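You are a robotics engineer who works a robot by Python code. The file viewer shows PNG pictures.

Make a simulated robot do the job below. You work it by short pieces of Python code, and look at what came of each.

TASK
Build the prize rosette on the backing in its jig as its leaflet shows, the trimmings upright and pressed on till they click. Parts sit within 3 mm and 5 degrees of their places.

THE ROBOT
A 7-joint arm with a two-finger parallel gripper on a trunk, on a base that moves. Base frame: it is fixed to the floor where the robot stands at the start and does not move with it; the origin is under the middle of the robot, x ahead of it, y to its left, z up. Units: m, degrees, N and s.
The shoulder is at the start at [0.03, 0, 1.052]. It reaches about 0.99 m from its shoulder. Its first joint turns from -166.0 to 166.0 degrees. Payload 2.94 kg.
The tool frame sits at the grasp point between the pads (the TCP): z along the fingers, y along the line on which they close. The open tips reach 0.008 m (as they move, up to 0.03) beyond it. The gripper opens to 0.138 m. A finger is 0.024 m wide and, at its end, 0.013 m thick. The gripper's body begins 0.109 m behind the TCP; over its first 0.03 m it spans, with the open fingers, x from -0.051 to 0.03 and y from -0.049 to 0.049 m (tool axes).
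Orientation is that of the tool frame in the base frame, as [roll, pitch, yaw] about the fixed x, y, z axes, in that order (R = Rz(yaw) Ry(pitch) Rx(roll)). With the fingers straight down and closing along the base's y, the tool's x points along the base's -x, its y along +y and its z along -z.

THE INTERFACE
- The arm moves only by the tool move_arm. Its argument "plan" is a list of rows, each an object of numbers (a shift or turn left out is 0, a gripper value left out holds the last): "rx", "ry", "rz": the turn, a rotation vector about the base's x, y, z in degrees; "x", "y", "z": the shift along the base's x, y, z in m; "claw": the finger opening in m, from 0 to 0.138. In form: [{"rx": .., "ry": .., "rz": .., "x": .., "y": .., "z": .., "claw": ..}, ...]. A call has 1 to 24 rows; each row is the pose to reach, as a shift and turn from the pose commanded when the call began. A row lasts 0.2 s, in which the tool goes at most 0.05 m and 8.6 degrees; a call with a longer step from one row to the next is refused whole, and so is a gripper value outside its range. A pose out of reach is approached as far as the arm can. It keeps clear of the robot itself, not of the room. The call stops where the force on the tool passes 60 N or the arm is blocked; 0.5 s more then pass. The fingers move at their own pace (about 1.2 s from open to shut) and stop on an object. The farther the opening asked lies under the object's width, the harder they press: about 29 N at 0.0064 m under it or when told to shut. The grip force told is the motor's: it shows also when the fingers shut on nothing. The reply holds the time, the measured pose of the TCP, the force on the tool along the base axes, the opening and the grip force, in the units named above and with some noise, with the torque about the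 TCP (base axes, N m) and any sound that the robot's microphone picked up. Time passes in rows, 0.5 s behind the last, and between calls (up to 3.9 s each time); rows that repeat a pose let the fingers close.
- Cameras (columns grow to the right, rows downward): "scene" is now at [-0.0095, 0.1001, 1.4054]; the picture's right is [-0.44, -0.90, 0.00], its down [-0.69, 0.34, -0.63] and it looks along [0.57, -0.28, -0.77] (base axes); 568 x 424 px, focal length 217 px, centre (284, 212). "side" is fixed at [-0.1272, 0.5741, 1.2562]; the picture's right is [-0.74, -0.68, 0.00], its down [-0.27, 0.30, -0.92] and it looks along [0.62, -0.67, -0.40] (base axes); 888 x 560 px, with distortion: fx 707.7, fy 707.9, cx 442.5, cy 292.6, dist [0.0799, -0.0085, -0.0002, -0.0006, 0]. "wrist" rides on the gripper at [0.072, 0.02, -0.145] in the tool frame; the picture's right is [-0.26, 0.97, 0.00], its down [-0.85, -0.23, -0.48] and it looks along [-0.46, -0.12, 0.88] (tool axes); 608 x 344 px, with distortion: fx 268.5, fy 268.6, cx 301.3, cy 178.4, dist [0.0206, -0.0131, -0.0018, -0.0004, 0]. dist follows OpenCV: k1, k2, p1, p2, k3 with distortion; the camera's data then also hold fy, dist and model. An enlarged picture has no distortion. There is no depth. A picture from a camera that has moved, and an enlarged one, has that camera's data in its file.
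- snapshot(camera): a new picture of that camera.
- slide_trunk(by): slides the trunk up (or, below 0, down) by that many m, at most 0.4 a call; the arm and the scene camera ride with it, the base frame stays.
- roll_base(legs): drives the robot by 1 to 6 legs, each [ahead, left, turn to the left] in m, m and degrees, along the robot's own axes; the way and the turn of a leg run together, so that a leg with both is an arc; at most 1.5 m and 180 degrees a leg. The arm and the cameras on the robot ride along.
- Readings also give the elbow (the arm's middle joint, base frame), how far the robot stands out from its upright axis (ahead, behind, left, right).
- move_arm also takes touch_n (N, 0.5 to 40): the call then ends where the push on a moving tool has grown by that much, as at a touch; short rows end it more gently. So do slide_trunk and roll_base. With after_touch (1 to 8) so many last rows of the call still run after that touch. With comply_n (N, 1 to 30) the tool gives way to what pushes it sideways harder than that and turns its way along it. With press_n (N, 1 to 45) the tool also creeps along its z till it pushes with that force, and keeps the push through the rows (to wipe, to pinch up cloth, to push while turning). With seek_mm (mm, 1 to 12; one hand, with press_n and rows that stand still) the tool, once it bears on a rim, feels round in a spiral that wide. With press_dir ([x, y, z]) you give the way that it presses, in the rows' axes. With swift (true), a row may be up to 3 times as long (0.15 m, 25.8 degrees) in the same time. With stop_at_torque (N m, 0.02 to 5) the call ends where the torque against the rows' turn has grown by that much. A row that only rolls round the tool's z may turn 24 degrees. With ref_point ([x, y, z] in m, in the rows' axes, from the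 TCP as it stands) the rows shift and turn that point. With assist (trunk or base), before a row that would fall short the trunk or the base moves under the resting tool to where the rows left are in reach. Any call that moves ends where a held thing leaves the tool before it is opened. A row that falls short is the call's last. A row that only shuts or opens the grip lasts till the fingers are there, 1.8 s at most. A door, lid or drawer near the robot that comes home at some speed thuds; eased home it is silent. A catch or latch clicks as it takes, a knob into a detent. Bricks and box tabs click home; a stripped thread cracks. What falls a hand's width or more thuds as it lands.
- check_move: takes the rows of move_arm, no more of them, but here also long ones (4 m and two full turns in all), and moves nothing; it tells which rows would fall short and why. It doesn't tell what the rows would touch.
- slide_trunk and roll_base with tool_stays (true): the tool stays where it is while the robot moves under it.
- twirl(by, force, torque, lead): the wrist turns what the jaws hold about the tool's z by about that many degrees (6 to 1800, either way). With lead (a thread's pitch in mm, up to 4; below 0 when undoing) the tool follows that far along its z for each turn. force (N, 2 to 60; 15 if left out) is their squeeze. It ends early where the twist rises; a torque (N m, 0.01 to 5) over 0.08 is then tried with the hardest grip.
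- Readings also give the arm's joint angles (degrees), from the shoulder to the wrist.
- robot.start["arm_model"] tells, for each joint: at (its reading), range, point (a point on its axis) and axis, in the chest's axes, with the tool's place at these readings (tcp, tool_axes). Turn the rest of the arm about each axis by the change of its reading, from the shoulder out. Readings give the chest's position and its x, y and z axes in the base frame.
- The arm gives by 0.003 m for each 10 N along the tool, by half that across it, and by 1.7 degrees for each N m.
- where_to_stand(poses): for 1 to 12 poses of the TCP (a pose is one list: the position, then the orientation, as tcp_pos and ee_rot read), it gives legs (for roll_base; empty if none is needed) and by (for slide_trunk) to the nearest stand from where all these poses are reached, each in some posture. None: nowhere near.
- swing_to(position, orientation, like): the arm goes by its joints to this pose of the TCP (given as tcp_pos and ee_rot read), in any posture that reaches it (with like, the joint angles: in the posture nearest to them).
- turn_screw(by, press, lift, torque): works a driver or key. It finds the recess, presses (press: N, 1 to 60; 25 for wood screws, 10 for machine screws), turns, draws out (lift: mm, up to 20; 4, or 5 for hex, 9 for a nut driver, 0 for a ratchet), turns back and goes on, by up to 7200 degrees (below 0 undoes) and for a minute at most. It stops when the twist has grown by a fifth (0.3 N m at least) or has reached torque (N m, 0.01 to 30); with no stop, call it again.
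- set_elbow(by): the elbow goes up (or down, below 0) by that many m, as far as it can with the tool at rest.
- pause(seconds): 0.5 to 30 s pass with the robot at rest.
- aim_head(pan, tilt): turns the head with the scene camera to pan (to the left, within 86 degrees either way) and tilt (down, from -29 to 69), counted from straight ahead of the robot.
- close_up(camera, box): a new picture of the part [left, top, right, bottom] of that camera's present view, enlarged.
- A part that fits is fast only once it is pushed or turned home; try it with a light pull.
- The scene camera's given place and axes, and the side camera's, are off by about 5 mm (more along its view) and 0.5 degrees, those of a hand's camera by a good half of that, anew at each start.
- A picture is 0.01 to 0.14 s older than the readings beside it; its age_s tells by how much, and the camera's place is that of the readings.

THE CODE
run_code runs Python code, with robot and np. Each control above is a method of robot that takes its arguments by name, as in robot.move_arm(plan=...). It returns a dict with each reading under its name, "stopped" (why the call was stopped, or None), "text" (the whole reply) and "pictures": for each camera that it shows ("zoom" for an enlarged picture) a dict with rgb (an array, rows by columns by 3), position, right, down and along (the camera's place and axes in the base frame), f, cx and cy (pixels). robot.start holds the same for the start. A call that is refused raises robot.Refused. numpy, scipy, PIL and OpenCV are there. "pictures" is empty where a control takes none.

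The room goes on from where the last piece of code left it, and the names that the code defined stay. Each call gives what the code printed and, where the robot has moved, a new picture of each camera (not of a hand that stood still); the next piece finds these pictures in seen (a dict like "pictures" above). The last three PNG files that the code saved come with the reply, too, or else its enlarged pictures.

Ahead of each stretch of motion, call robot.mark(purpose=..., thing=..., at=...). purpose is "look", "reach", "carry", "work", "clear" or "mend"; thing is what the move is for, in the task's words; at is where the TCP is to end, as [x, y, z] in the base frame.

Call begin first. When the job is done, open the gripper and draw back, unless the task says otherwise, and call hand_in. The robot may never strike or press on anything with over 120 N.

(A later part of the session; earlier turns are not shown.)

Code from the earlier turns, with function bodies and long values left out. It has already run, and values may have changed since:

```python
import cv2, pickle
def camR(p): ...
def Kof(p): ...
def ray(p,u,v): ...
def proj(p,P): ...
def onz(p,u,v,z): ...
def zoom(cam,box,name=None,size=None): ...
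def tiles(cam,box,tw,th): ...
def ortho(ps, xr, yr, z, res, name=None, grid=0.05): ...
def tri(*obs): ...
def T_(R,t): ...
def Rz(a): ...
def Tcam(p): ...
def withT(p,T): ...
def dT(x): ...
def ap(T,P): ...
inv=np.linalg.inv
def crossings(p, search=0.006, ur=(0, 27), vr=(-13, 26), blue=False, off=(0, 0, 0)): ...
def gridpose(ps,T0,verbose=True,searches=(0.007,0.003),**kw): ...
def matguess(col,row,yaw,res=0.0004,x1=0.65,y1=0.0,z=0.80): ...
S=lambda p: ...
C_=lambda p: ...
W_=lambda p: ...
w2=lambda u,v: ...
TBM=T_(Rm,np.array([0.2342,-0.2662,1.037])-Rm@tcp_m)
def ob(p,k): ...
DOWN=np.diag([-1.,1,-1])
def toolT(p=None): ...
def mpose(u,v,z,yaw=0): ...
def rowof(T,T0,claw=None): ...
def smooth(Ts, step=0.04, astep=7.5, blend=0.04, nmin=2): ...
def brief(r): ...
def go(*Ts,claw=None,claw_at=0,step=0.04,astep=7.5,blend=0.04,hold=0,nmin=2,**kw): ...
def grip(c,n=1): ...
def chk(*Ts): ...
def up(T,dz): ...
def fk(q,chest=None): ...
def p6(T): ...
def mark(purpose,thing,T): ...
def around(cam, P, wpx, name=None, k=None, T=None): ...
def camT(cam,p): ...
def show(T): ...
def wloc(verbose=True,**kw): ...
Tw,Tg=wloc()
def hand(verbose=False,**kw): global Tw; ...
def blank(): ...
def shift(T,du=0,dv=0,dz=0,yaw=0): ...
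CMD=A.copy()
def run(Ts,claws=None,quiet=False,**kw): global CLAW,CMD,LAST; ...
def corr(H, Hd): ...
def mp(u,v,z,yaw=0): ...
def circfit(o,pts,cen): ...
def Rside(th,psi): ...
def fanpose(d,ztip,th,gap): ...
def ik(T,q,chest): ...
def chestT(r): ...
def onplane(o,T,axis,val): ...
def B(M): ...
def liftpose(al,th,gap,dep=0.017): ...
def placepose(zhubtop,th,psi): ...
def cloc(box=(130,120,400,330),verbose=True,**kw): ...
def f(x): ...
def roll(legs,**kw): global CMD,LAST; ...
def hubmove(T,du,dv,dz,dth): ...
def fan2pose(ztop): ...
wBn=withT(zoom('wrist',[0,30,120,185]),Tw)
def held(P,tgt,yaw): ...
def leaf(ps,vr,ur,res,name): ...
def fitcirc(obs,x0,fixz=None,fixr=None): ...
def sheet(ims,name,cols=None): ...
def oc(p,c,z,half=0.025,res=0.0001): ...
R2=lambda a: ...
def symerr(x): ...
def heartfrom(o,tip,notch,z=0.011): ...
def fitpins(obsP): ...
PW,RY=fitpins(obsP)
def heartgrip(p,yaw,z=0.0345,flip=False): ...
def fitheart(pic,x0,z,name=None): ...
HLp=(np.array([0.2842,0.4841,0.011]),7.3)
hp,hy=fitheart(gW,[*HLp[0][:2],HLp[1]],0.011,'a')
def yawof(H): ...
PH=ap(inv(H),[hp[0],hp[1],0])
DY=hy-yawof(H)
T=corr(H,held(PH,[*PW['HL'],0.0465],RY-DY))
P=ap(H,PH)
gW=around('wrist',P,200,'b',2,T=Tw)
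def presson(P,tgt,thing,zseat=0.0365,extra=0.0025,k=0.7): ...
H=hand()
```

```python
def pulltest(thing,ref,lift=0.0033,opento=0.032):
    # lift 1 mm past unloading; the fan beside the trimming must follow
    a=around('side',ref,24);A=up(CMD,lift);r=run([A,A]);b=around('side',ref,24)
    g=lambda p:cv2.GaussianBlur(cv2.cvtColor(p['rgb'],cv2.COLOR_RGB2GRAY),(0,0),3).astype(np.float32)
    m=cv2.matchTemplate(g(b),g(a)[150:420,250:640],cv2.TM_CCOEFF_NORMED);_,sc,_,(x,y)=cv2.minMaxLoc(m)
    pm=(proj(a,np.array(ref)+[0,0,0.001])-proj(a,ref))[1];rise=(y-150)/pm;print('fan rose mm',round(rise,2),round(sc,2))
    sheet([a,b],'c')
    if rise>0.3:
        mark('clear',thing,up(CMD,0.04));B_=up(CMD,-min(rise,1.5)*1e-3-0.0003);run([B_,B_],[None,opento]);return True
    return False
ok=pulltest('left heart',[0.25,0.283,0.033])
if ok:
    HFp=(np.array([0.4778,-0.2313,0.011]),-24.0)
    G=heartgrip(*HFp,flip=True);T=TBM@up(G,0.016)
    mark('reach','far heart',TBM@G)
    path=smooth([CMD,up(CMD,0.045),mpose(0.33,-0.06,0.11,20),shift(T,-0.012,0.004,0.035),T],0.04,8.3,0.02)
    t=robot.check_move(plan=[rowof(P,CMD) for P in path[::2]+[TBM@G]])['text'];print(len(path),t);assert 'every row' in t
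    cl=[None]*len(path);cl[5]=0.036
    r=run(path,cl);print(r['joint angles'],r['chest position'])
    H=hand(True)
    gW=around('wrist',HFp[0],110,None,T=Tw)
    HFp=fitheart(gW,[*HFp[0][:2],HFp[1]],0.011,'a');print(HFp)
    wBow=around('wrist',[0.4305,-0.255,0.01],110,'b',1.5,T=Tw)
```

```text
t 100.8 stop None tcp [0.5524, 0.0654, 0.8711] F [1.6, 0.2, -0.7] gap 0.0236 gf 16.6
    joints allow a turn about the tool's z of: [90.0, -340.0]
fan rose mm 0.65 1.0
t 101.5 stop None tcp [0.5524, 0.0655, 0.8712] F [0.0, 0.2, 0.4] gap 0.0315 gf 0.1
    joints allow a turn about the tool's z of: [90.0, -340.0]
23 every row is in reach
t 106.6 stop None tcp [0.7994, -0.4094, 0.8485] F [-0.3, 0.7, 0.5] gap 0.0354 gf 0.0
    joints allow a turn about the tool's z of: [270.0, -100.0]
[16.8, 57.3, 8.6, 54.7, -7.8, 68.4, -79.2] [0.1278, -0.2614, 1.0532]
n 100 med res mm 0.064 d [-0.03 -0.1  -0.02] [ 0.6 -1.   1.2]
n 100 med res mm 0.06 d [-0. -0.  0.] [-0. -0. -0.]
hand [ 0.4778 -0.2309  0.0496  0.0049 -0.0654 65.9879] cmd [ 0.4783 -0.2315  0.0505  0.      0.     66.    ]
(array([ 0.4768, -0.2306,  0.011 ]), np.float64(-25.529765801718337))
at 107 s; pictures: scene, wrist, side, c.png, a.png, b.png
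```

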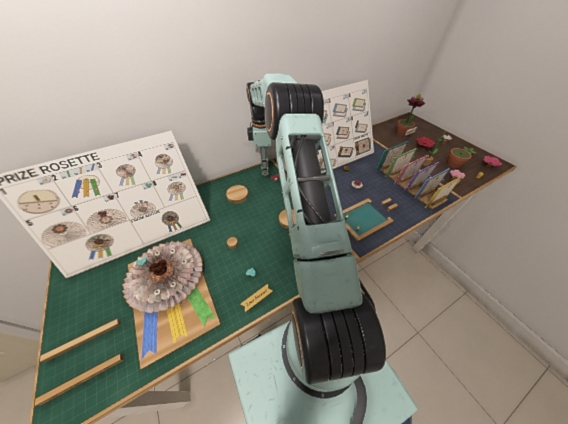

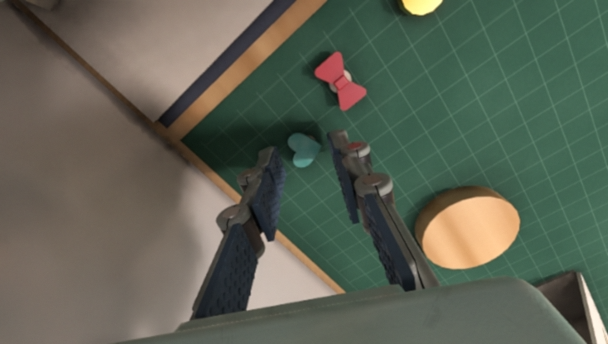

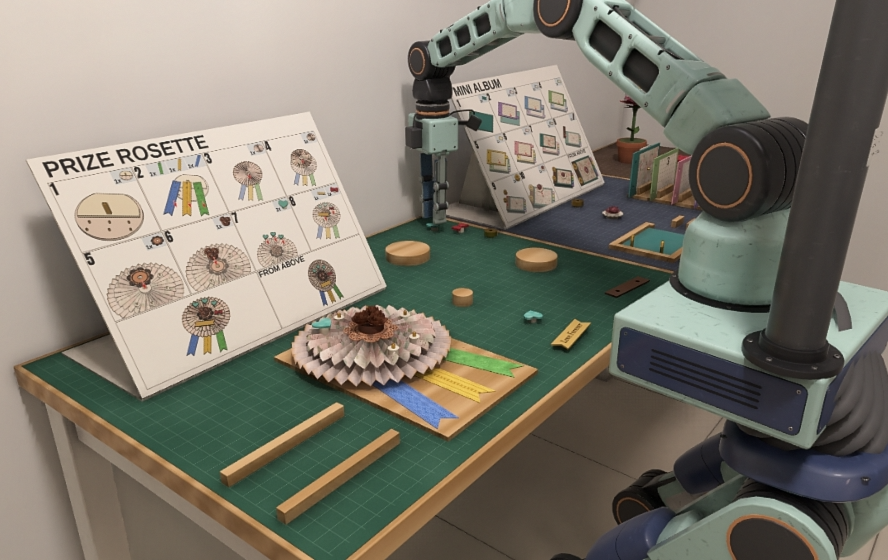

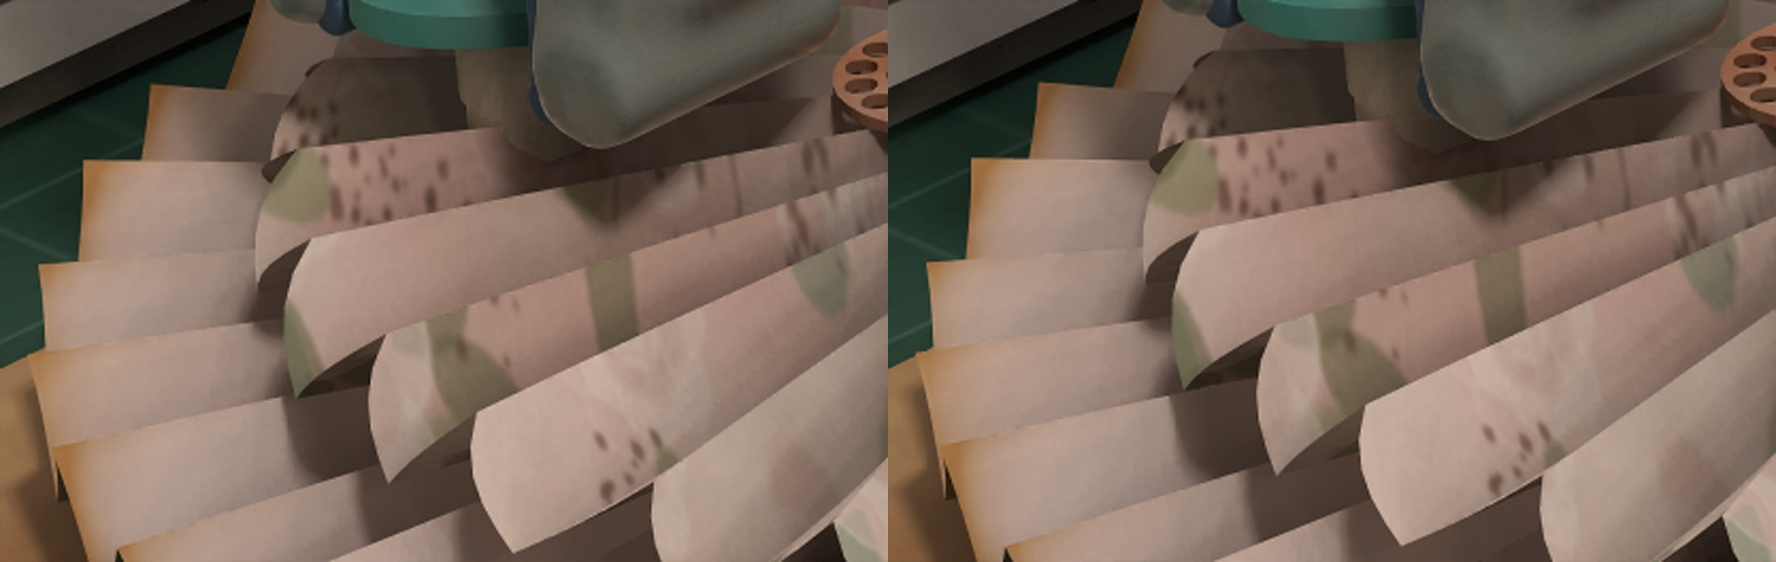

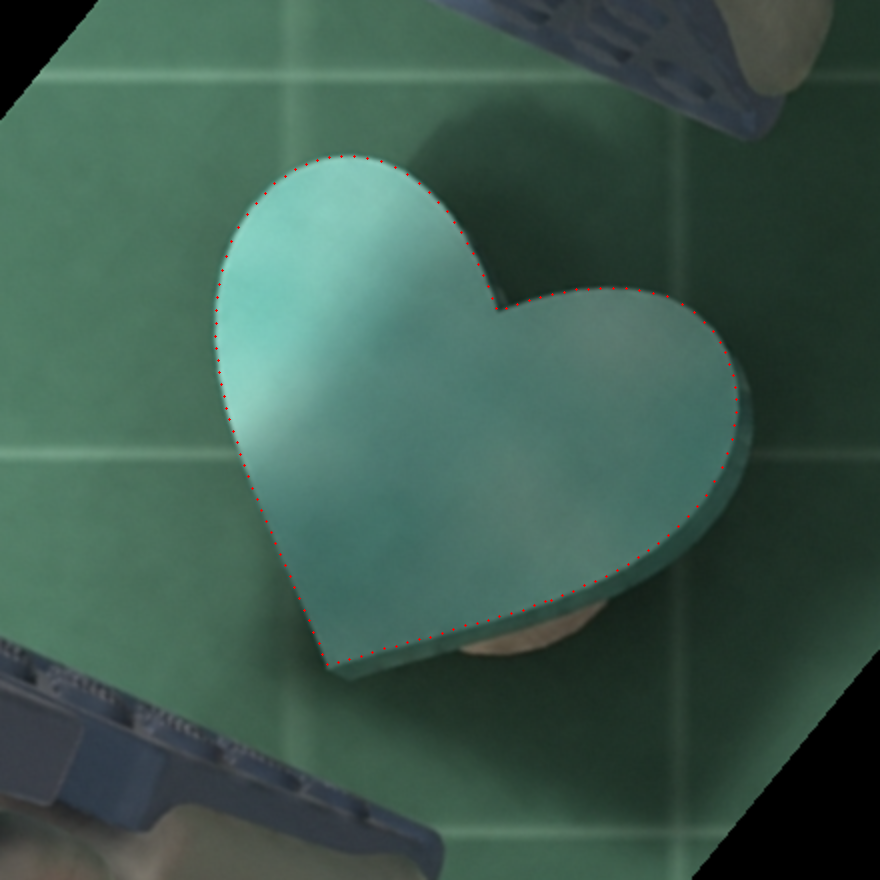

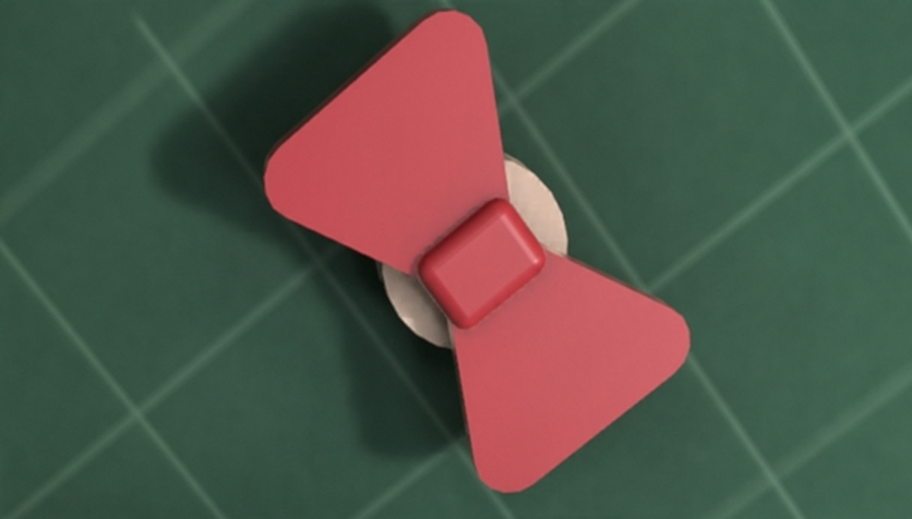

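```python
r=go(corr(H,heartgrip(*HFp,flip=True)),step=0.01)
r=grip(0.0185,1)
assert 0.022<r['finger_gap']<0.025
H=hand()
gW=around('wrist',HFp[0],110,None,T=Tw)
hp,hy=fitheart(gW,[*HFp[0][:2],HFp[1]],0.011);print(hp,hy)
PH=ap(inv(H),[hp[0],hp[1],0]);DY=hy-yawof(H);print(PH,DY)
T=shift(TBM@held(PH,[*PW['HM'],0.0472],RY-DY),0.001,0)
mark('carry','far heart',up(T,-0.01))
r=go(shift(CMD,-0.012,0.005,0.05),mpose(0.29,-0.02,0.115,85),up(T,0.032),T,step=0.04,blend=0.025)
H=hand()
P=ap(H,PH);print(P,PW['HM'])
gW=around('wrist',P,300,'b',2,T=Tw)
print(fitheart(gW,[*P[:2],RY],P[2]+0.011,'a'))
print({k:(proj(gW,np.r_[v,0.0365])*2).round(0) for k,v in PW.items()})
gS=around('side',P,80,'c',1.3);print(proj(gS,[*PW['HM'],0.0365])*1.3)
```

```text
t 107.9 stop None tcp [0.7998, -0.4086, 0.8346] F [-0.6, -0.7, 0.3] gap 0.0354 gf 0.1
    joints allow a turn about the tool's z of: [270.0, -110.0]
t 108.4 stop None tcp [0.7999, -0.4086, 0.8346] F [-0.1, 0.0, 0.5] gap 0.024 gf 12.7
    mean force: [0.04, -0.04, 0.13]
    joints allow a turn about the tool's z of: [270.0, -110.0]
hand [ 0.477  -0.2314  0.0352 -0.0764 -0.0674 64.6115] cmd [ 0.4778 -0.2314  0.0354 -0.004   0.0653 64.4823]
[ 0.477  -0.2306  0.011 ] -25.287083280433748
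[-0.0007  0.0004  0.0352] -89.89862653061724
t 112.2 stop None tcp [0.5721, 0.0265, 0.8816] F [-0.3, 0.2, -1.0] gap 0.024 gf 16.4
    joints allow a turn about the tool's z of: [280.0, -160.0]
hand [ 0.2796  0.2182  0.082   0.4095 -0.2746 89.6931] cmd [ 0.2794  0.2174  0.0824  0.      0.     89.9256]
[0.2791 0.2191 0.0468] [0.278 0.218]
(array([0.2793, 0.2189, 0.0578]), np.float64(1.8128187437190917))
{'HL': array([731., 472.]), 'HM': array([608., 315.]), 'HR': array([634.,  81.]), 'BOW': array([ 913., -143.]), 'BR': array([1258.,   29.]), 'BL': array([1255.,  251.])}
[593.1966 461.9216]
at 112 s; pictures: scene, wrist, side, b.png, a.png, c.png
```

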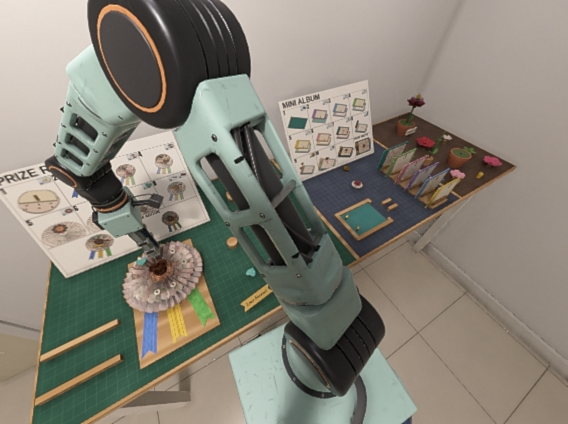

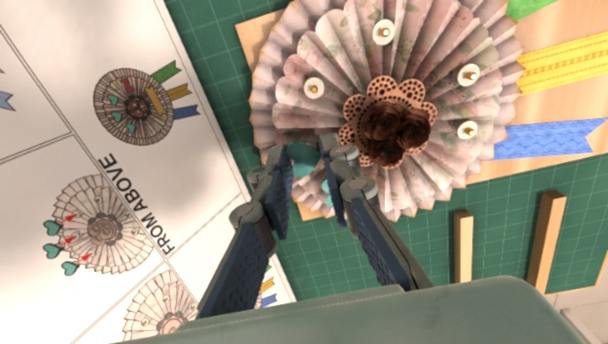

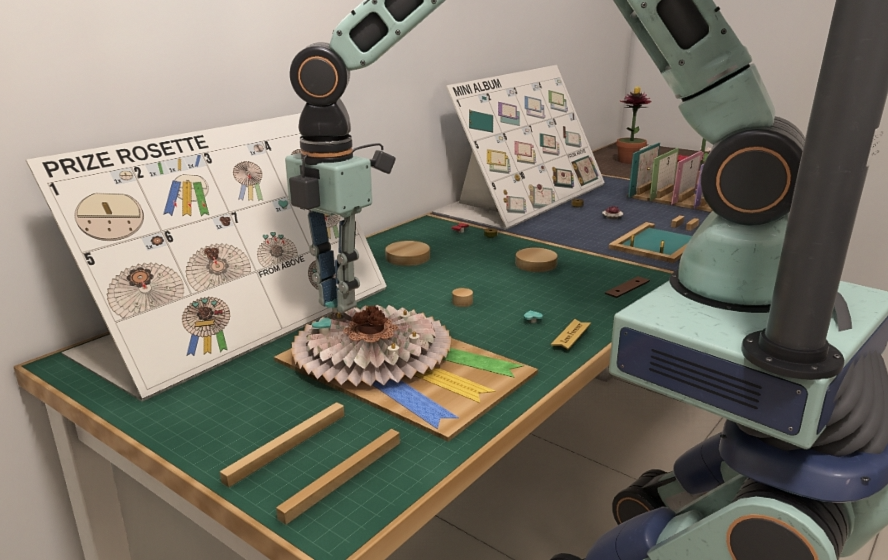

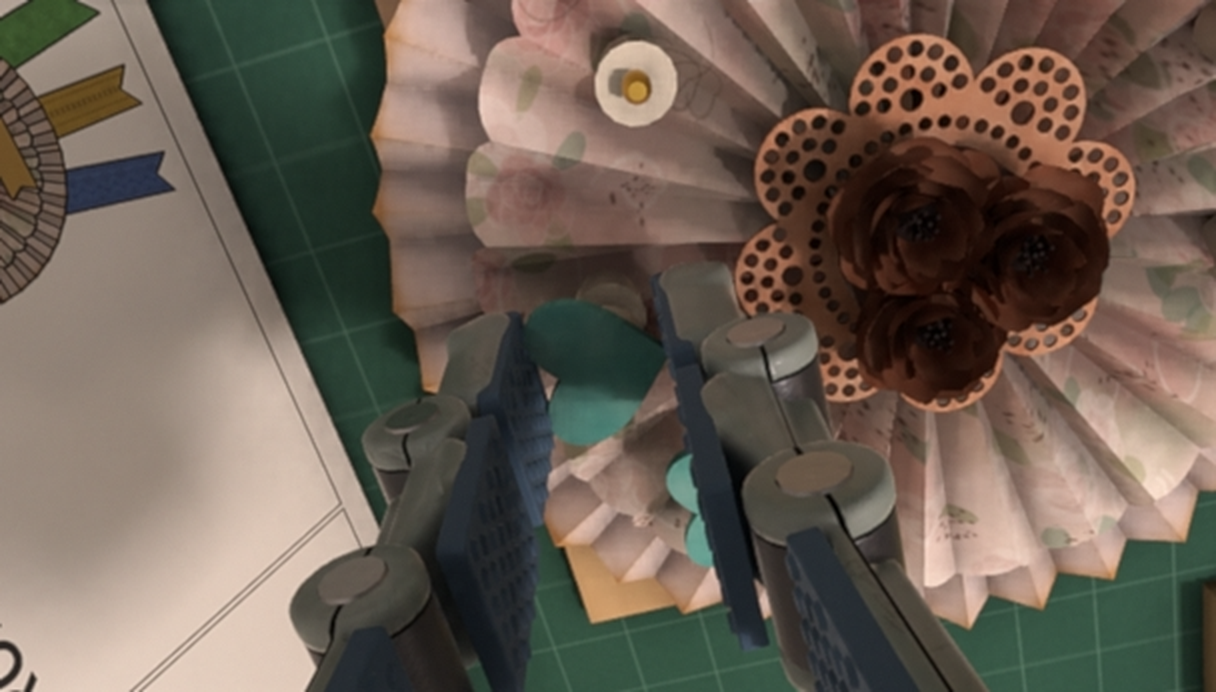

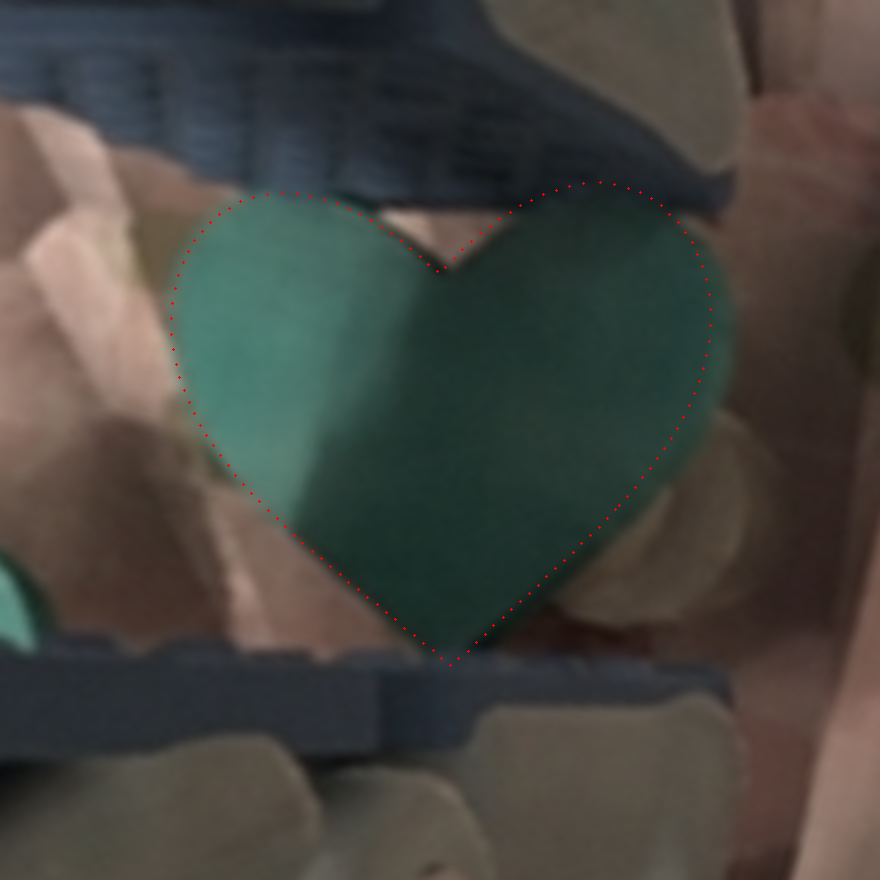

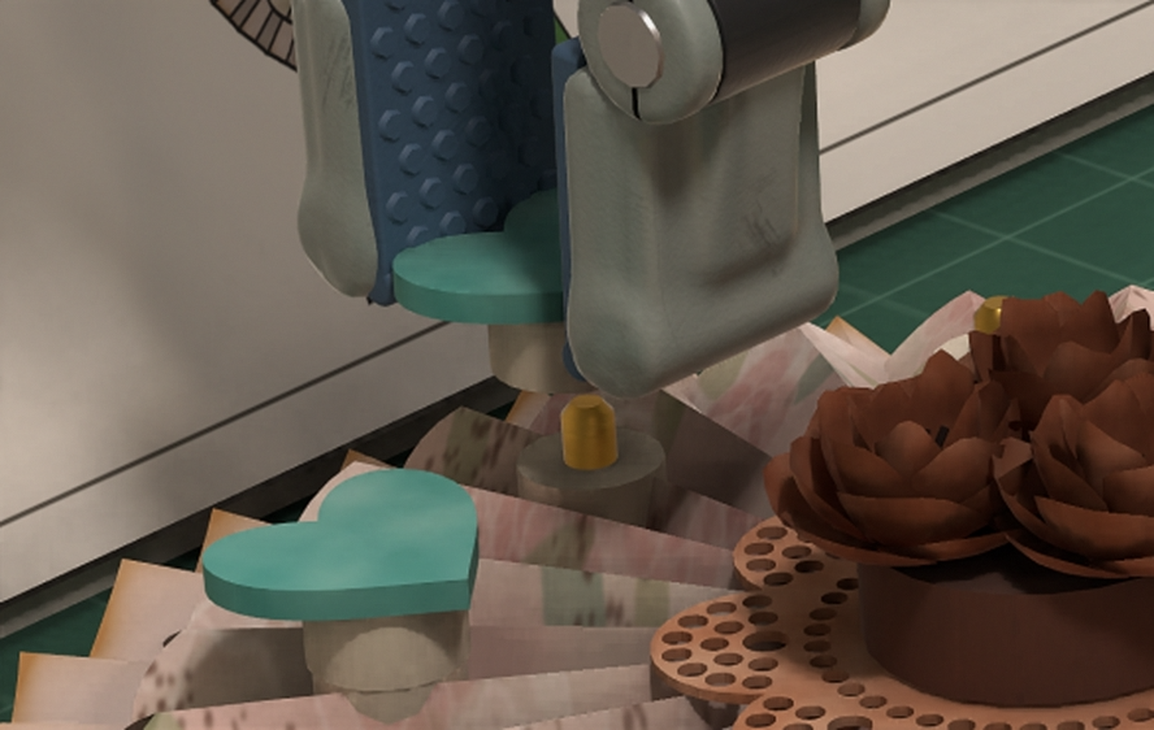

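```python
r=presson(P,[0.278,0.2184],'far heart',k=0.8)
H=hand();print(ap(H,PH))
gS=around('side',[*PW['HM'],0.045],80,'a',1.3)
print(proj(gS,[0.289,0.238,0.033])*1.3)
```

```text
t 113.7 stop None tcp [0.5701, 0.0242, 0.8713] F [0.6, 0.0, 6.7] gap 0.024 gf 16.9
    joints allow a turn about the tool's z of: [280.0, -160.0]
    heard: snap
hand [ 0.2781  0.2173  0.0718  0.3508 -0.2854 89.7227] cmd [ 0.2785  0.2168  0.0696  0.      0.     89.9256]
[0.2776 0.2182 0.0366]
[346.5213 522.7418]
at 114 s; pictures: scene, wrist, side, a.png
```

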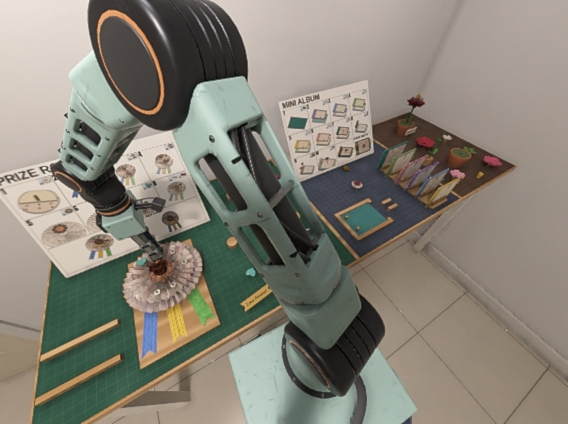

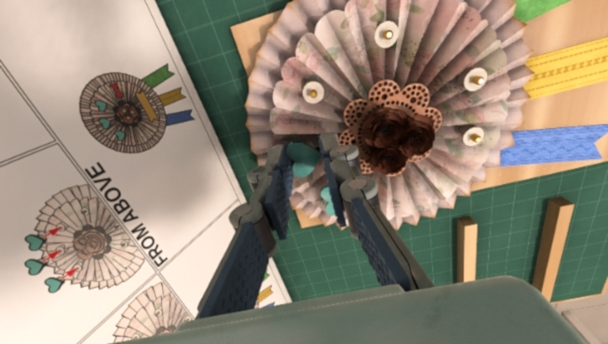

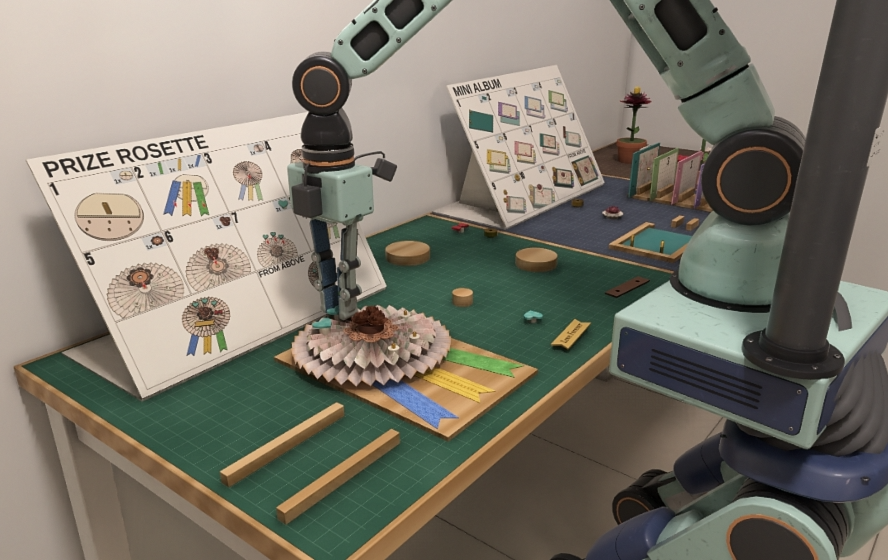

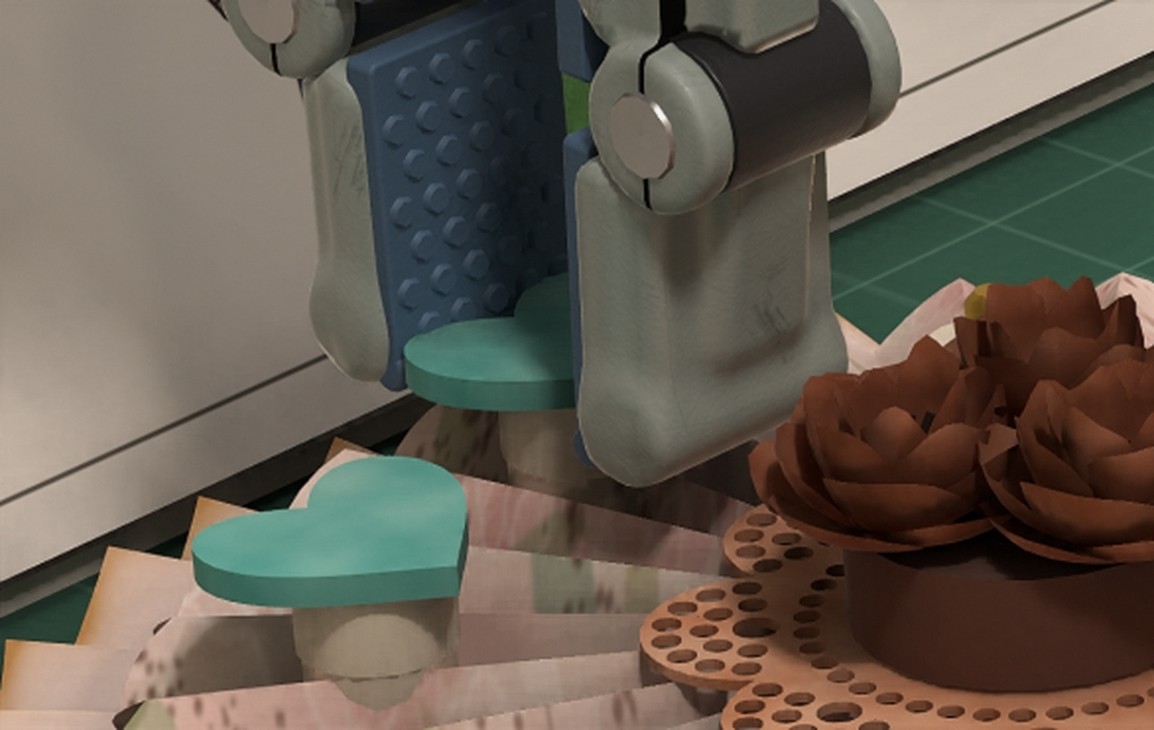

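```python
ok=pulltest('far heart',[0.2626,0.2581,0.043],lift=0.0036,opento=0.031)
assert ok
HNp=(np.array([0.1036,0.0012,0.011]),136.0)
G=heartgrip(*HNp);leg=np.array([-0.055,-0.09,0])
T=TBM@up(G,0.04);T[:3,3]-=leg
mark('reach','near heart',TBM@G)
r=go(up(CMD,0.045),up(T,0.03),T,claw=0.036,claw_at=0.4,step=0.04,blend=0.02)
print(show(inv(TBM)@CMD))
r=roll([[-0.055,-0.09,0]]);print(r['joint angles'])
H=hand(True)
gW=around('wrist',HNp[0],110,None,T=Tw)
HNp=fitheart(gW,[*HNp[0][:2],HNp[1]],0.011,'a');print(HNp)
```

```text
t 114.2 stop None tcp [0.571, 0.0243, 0.872] F [-0.6, 0.0, -0.3] gap 0.024 gf 16.7
    joints allow a turn about the tool's z of: [280.0, -160.0]
fan rose mm 0.66 0.98
t 114.9 stop None tcp [0.5708, 0.0253, 0.8714] F [0.1, -0.1, -0.1] gap 0.0307 gf 0.1
    joints allow a turn about the tool's z of: [280.0, -160.0]
t 117.3 stop None tcp [0.4642, -0.1118, 0.8744] F [-0.5, -0.1, 0.1] gap 0.036 gf 0.1
    joints allow a turn about the tool's z of: [200.0, -210.0]
[ 0.1642  0.0876  0.0745  0.      0.     46.    ]
t 118.9 stop None tcp [0.4106, -0.2014, 0.8739] F [0.1, -0.8, -0.3] gap 0.036 gf 0.1
[0.0754, -0.3513, -0.2] [0.0736, -0.3498, 1.0516] [[1.0, -0.0035, 0.0], [0.0035, 1.0, 0.0], [0.0, 0.0, 1.0]]
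cmd [0.411926939874647, -0.2013568048954404, 0.8716287239526468, -180.0, 0.0, -130.23313160773523] meas [0.4106, -0.2014, 0.8739] [-179.7, 0.3, -130.3]
[-12.2, 10.3, 14.9, 131.9, -4.5, 37.7, -19.5]
n 292 med res mm 0.091 d [-0.01  0.05 -0.  ] [0.8 0.4 1. ]
n 294 med res mm 0.086 d [ 0.01 -0.    0.  ] [-0.  0. -0.]
hand [ 0.1029  0.002   0.0749 -0.1156 -0.3805 45.8251] cmd [ 0.1045  0.0025  0.0729  0.      0.     45.8969]
(array([0.1035, 0.0011, 0.011 ]), np.float64(135.7790283897615))
at 119 s; pictures: scene, wrist, side, c.png, a.png
```

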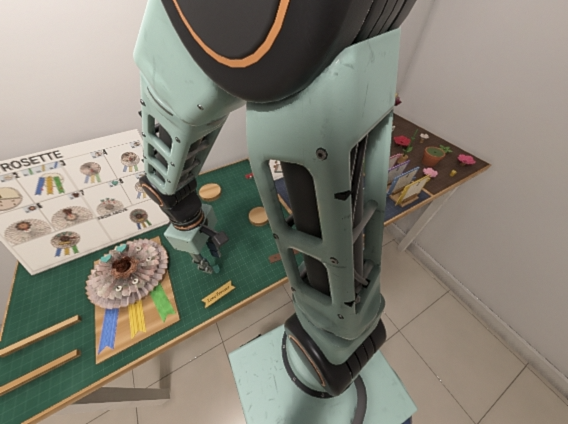

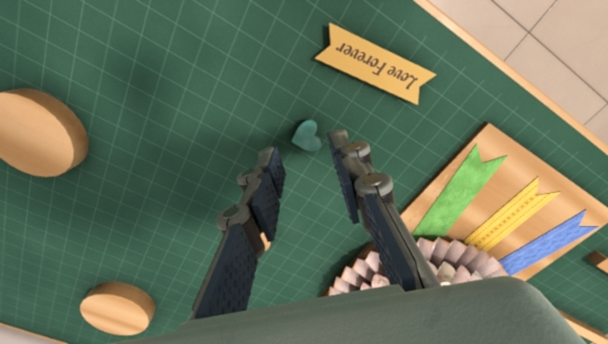

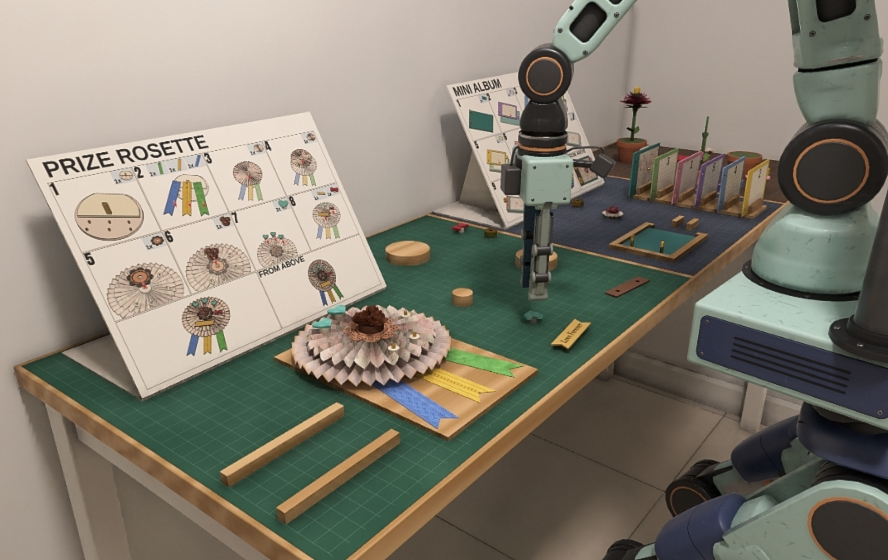

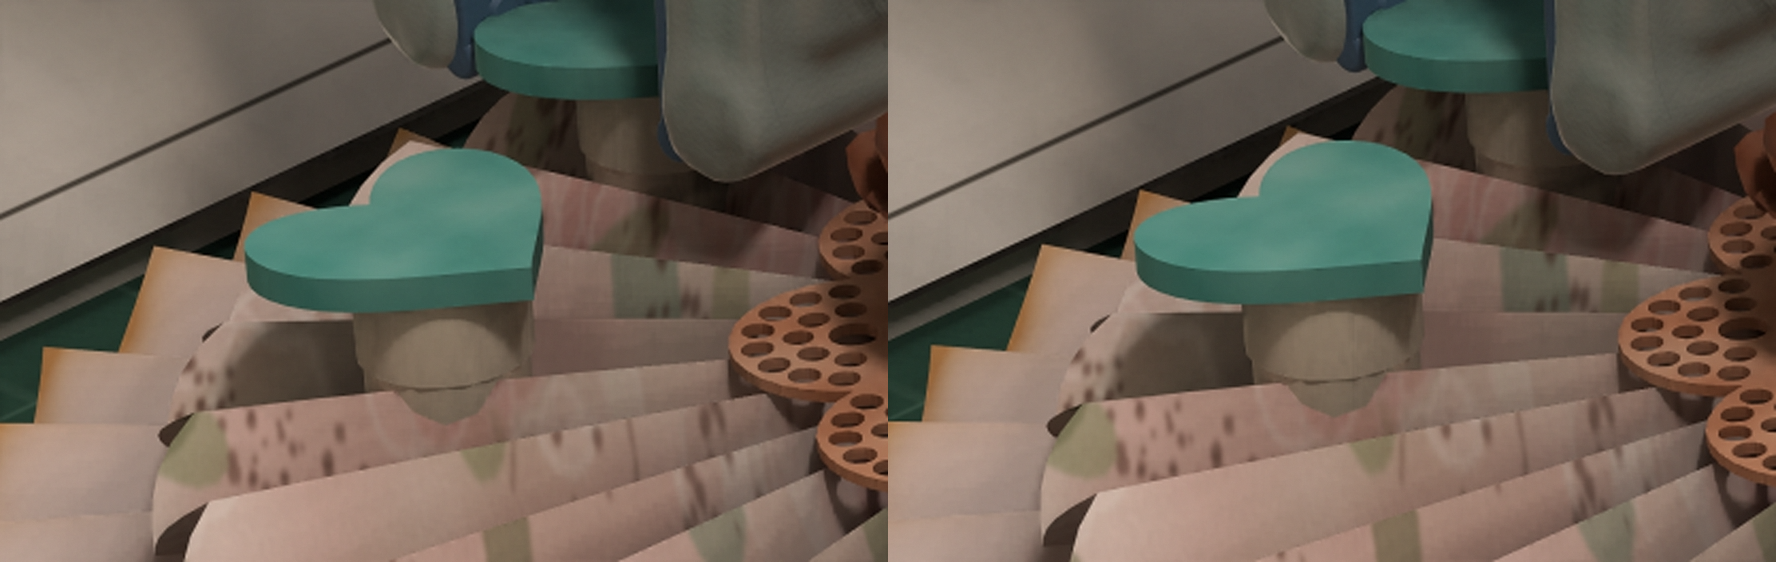

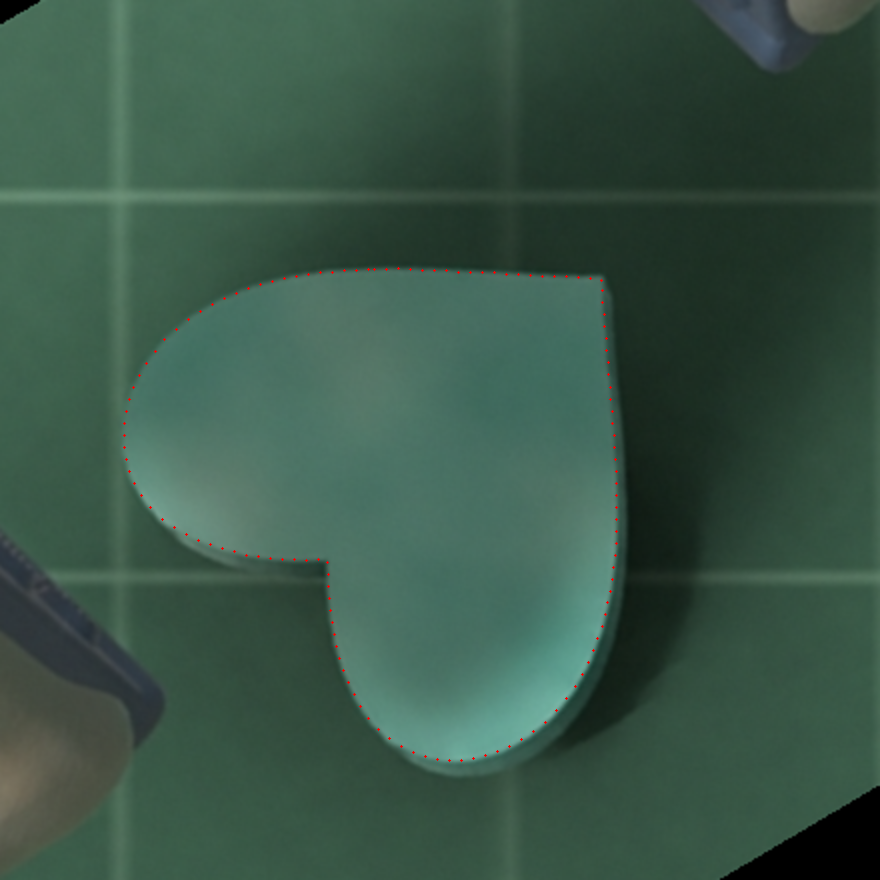

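```python
wBan=around('wrist',[0.033,0.02,0.009],180,T=Tw)
r=go(corr(H,heartgrip(*HNp)),step=0.014)
r=grip(0.0185,1)
assert 0.022<r['finger_gap']<0.025
H=hand()
gW=around('wrist',HNp[0],110,None,T=Tw)
hp,hy=fitheart(gW,[*HNp[0][:2],HNp[1]],0.011,'a');print(hp,hy)
PH=ap(inv(H),[hp[0],hp[1],0]);DY=hy-yawof(H);print(PH,DY)
T=corr(H,held(PH,[*PW['HR'],0.047],RY-DY))
mark('carry','near heart',up(T,-0.01))
r=go(shift(CMD,0.004,0.004,0.06,-12),shift(T,0,0,0.03,4),T,step=0.04,astep=8.3,blend=0.025)
H=hand()
P=ap(H,PH);print(P,PW['HR'])
gW=around('wrist',P+[-0.02,0.02,0],360,'b',2,T=Tw)
print({k:(proj(gW,np.r_[v,0.0365])*2).round(0) for k,v in PW.items()})
gS=around('side',P,80,'c',1.3);print(proj(gS,[*PW['BOW'],0.0365])*1.3)
```

```text
t 120.2 stop None tcp [0.411, -0.2032, 0.8333] F [-0.4, -0.1, 0.3] gap 0.036 gf 0.1
    joints allow a turn about the tool's z of: [260.0, -210.0]
t 121.0 stop None tcp [0.4111, -0.203, 0.8334] F [0.0, -0.2, 0.7] gap 0.0238 gf 18.9
    mean force: [-0.06, 0.15, 0.3]
    joints allow a turn about the tool's z of: [260.0, -210.0]
hand [ 0.1029  0.0011  0.0346  0.2949 -0.0191 45.8156] cmd [ 0.1047  0.0019  0.0325  0.116   0.3804 45.8505]
[0.1037 0.0013 0.011 ] 136.71003253423697
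[-0.0007 -0.0006  0.0346] 90.89461998680241
t 125.3 stop None tcp [0.557, -0.0149, 0.8815] F [-0.1, -0.2, -0.1] gap 0.0238 gf 18.8
    joints allow a turn about the tool's z of: [80.0, -330.0]
hand [  0.2624   0.1781   0.0817  -0.0008   0.1041 -90.8846] cmd [  0.265    0.1794   0.0795   0.3308   0.34   -90.8332]
[0.2618 0.1775 0.0471] [0.2626 0.1779]
{'HL': array([608.,  -1.]), 'HM': array([743., 187.]), 'HR': array([724., 382.]), 'BOW': array([550., 511.]), 'BR': array([278., 419.]), 'BL': array([185., 254.])}
[1107.3996  525.9922]
at 125 s; pictures: scene, wrist, side, a.png, b.png, c.png
```

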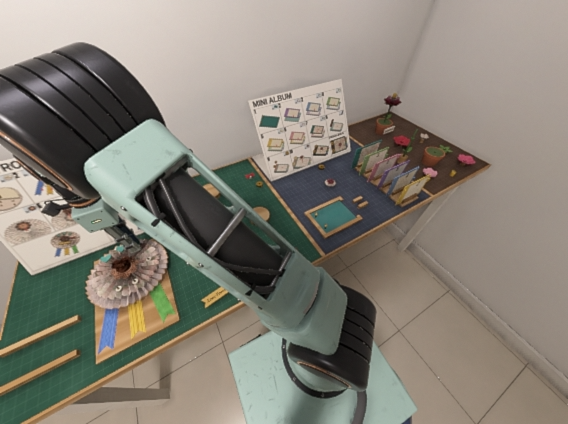

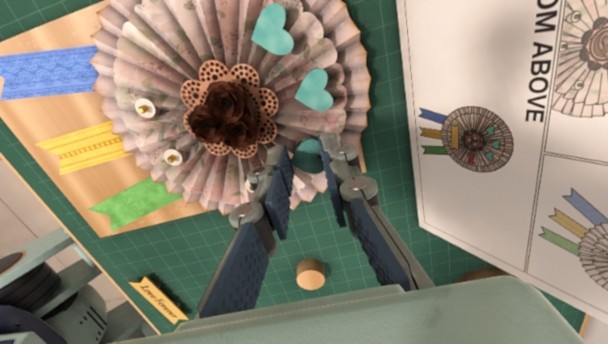

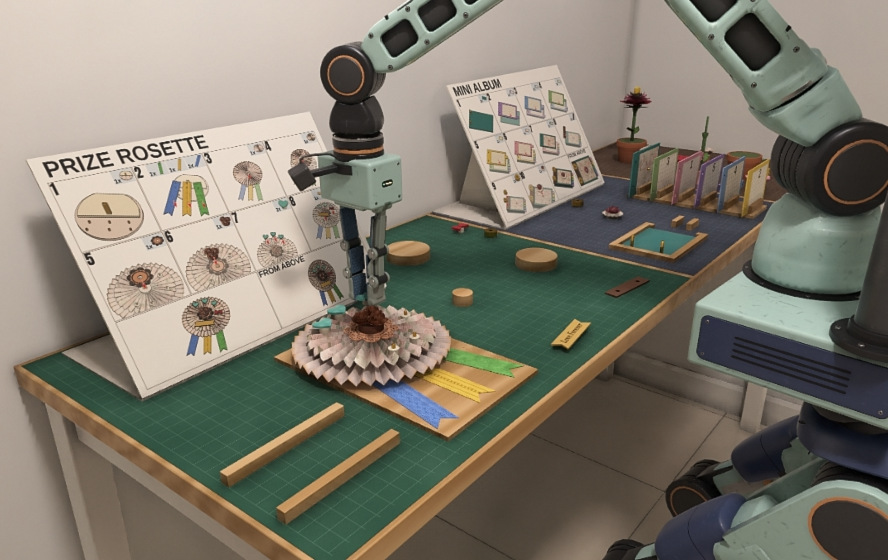

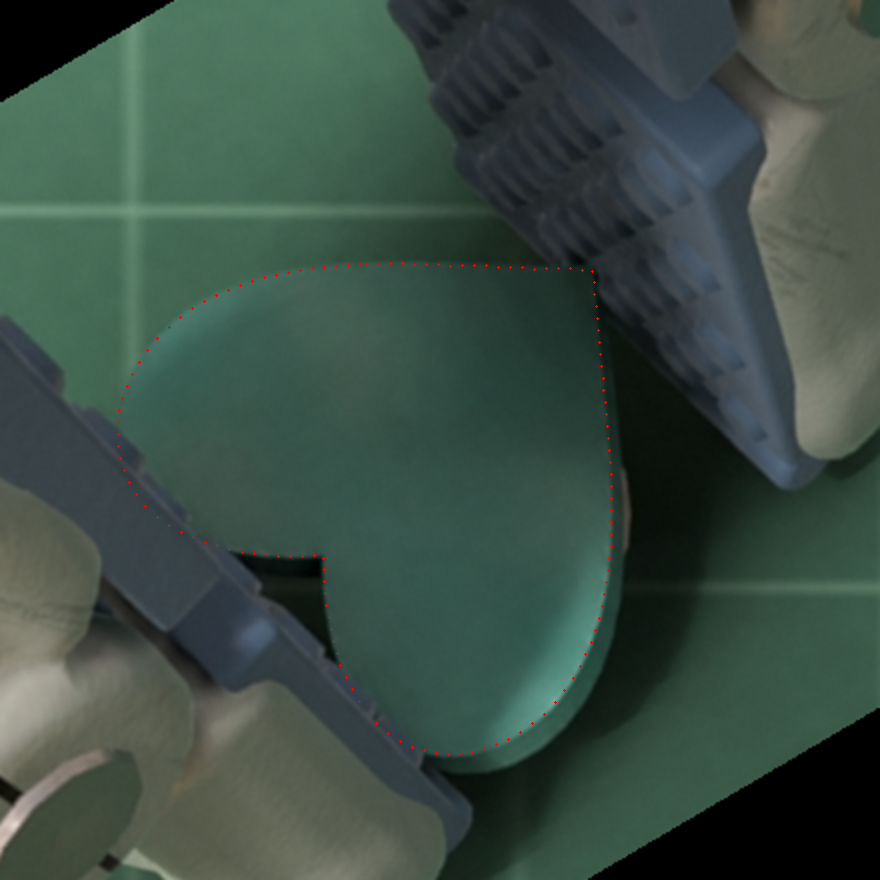

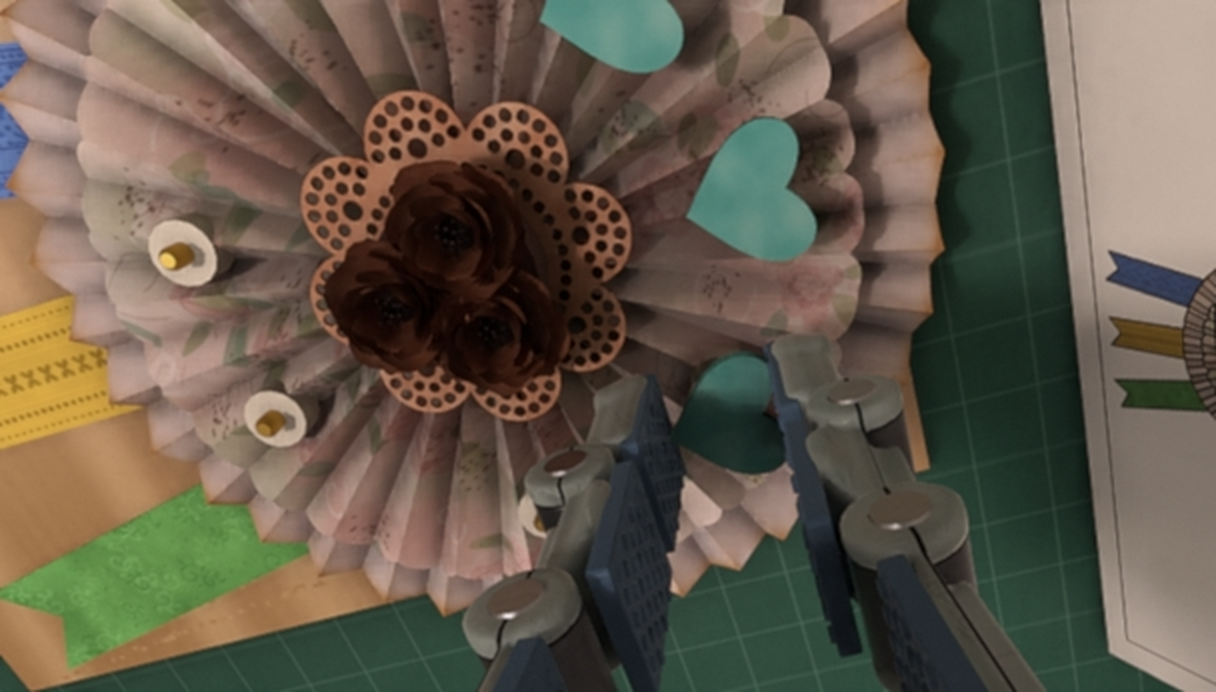

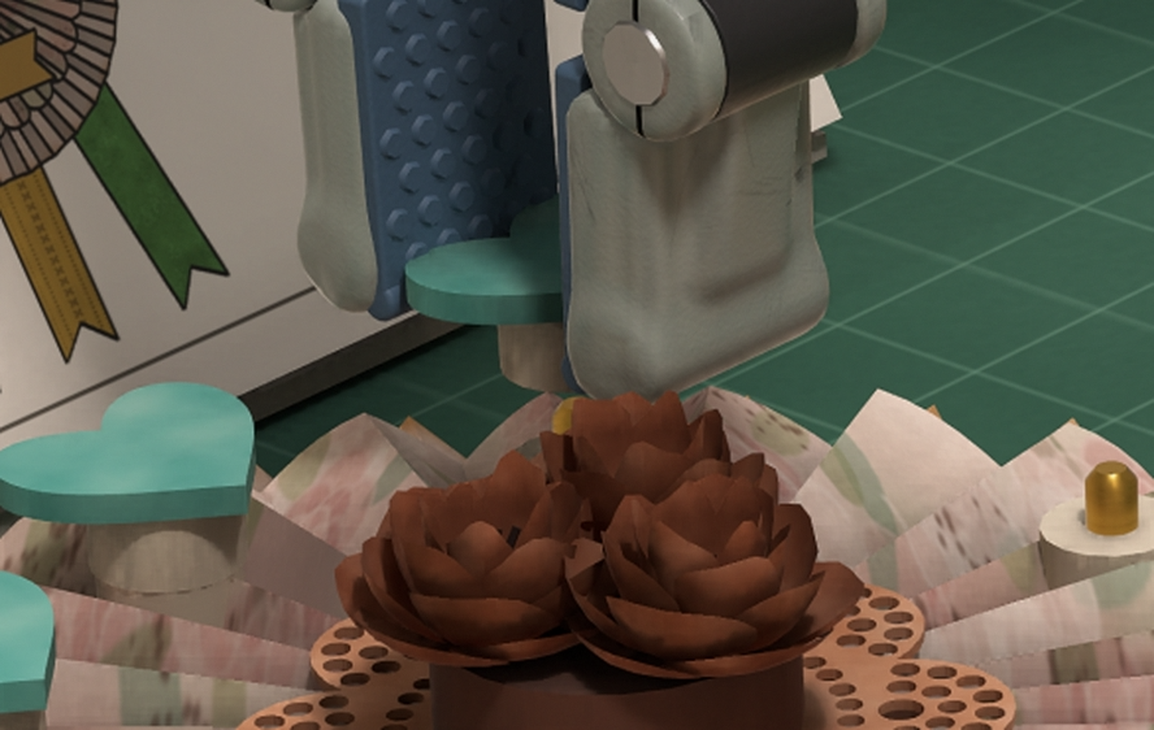

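```python
w=ob(gW,2)
hm=fitheart(around('wrist',[*PW['HM'],0.0475],110,T=Tw),[*PW['HM'],0],0.0475);hl=fitheart(around('wrist',[*PW['HL'],0.0475],130,T=Tw),[*PW['HL'],0],0.0475);print(hm,hl)
PW,RY=fitpins({'BL':onz(*w(182.5,253),0.0365)[:2],'BR':onz(*w(276,418),0.0365)[:2],'HM':hm[0][:2],'HL':hl[0][:2],'BOW':onz(*ob(gS,1.3)(1112,524),0.0365)[:2]});print(PW)
r=presson(P,PW['HR'],'near heart',k=0.8)
H=hand();print(ap(H,PH))
gS=around('side',[*PW['HR'],0.045],80,'c',1.3)
cb=(0.033,0.02)
sB2=around('side',[*cb,0.005],70)
sheet([oc(p,cb,z,0.055,0.0002) for z in(0.009,0) for p in(wBan,wBn,sB2)],'a',3)
sheet([sB2,wBn],'b')
```

```text
(array([0.2775, 0.2179, 0.0475]), np.float64(-0.3336985966629773)) (array([0.2623, 0.2582, 0.0475]), np.float64(0.24218354260967392))
rosette [ 0.2176  0.218  -0.0788] 0.6618908323803574
{'HL': array([0.2623, 0.2581]), 'HM': array([0.2776, 0.2179]), 'HR': array([0.2622, 0.1779]), 'BOW': array([0.2118, 0.157 ]), 'BR': array([0.1596, 0.1981]), 'BL': array([0.1597, 0.2381])}
t 126.8 stop None tcp [0.5581, -0.0147, 0.8705] F [0.2, 0.9, 3.8] gap 0.0238 gf 18.7
    joints allow a turn about the tool's z of: [80.0, -330.0]
    heard: snap
hand [  0.2629   0.1782   0.0712   0.1114   0.1402 -90.8227] cmd [  0.2654   0.1797   0.0664   0.3308   0.34   -90.8332]
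[0.2623 0.1776 0.0366]
at 127 s; pictures: scene, wrist, side, c.png, a.png, b.png
```

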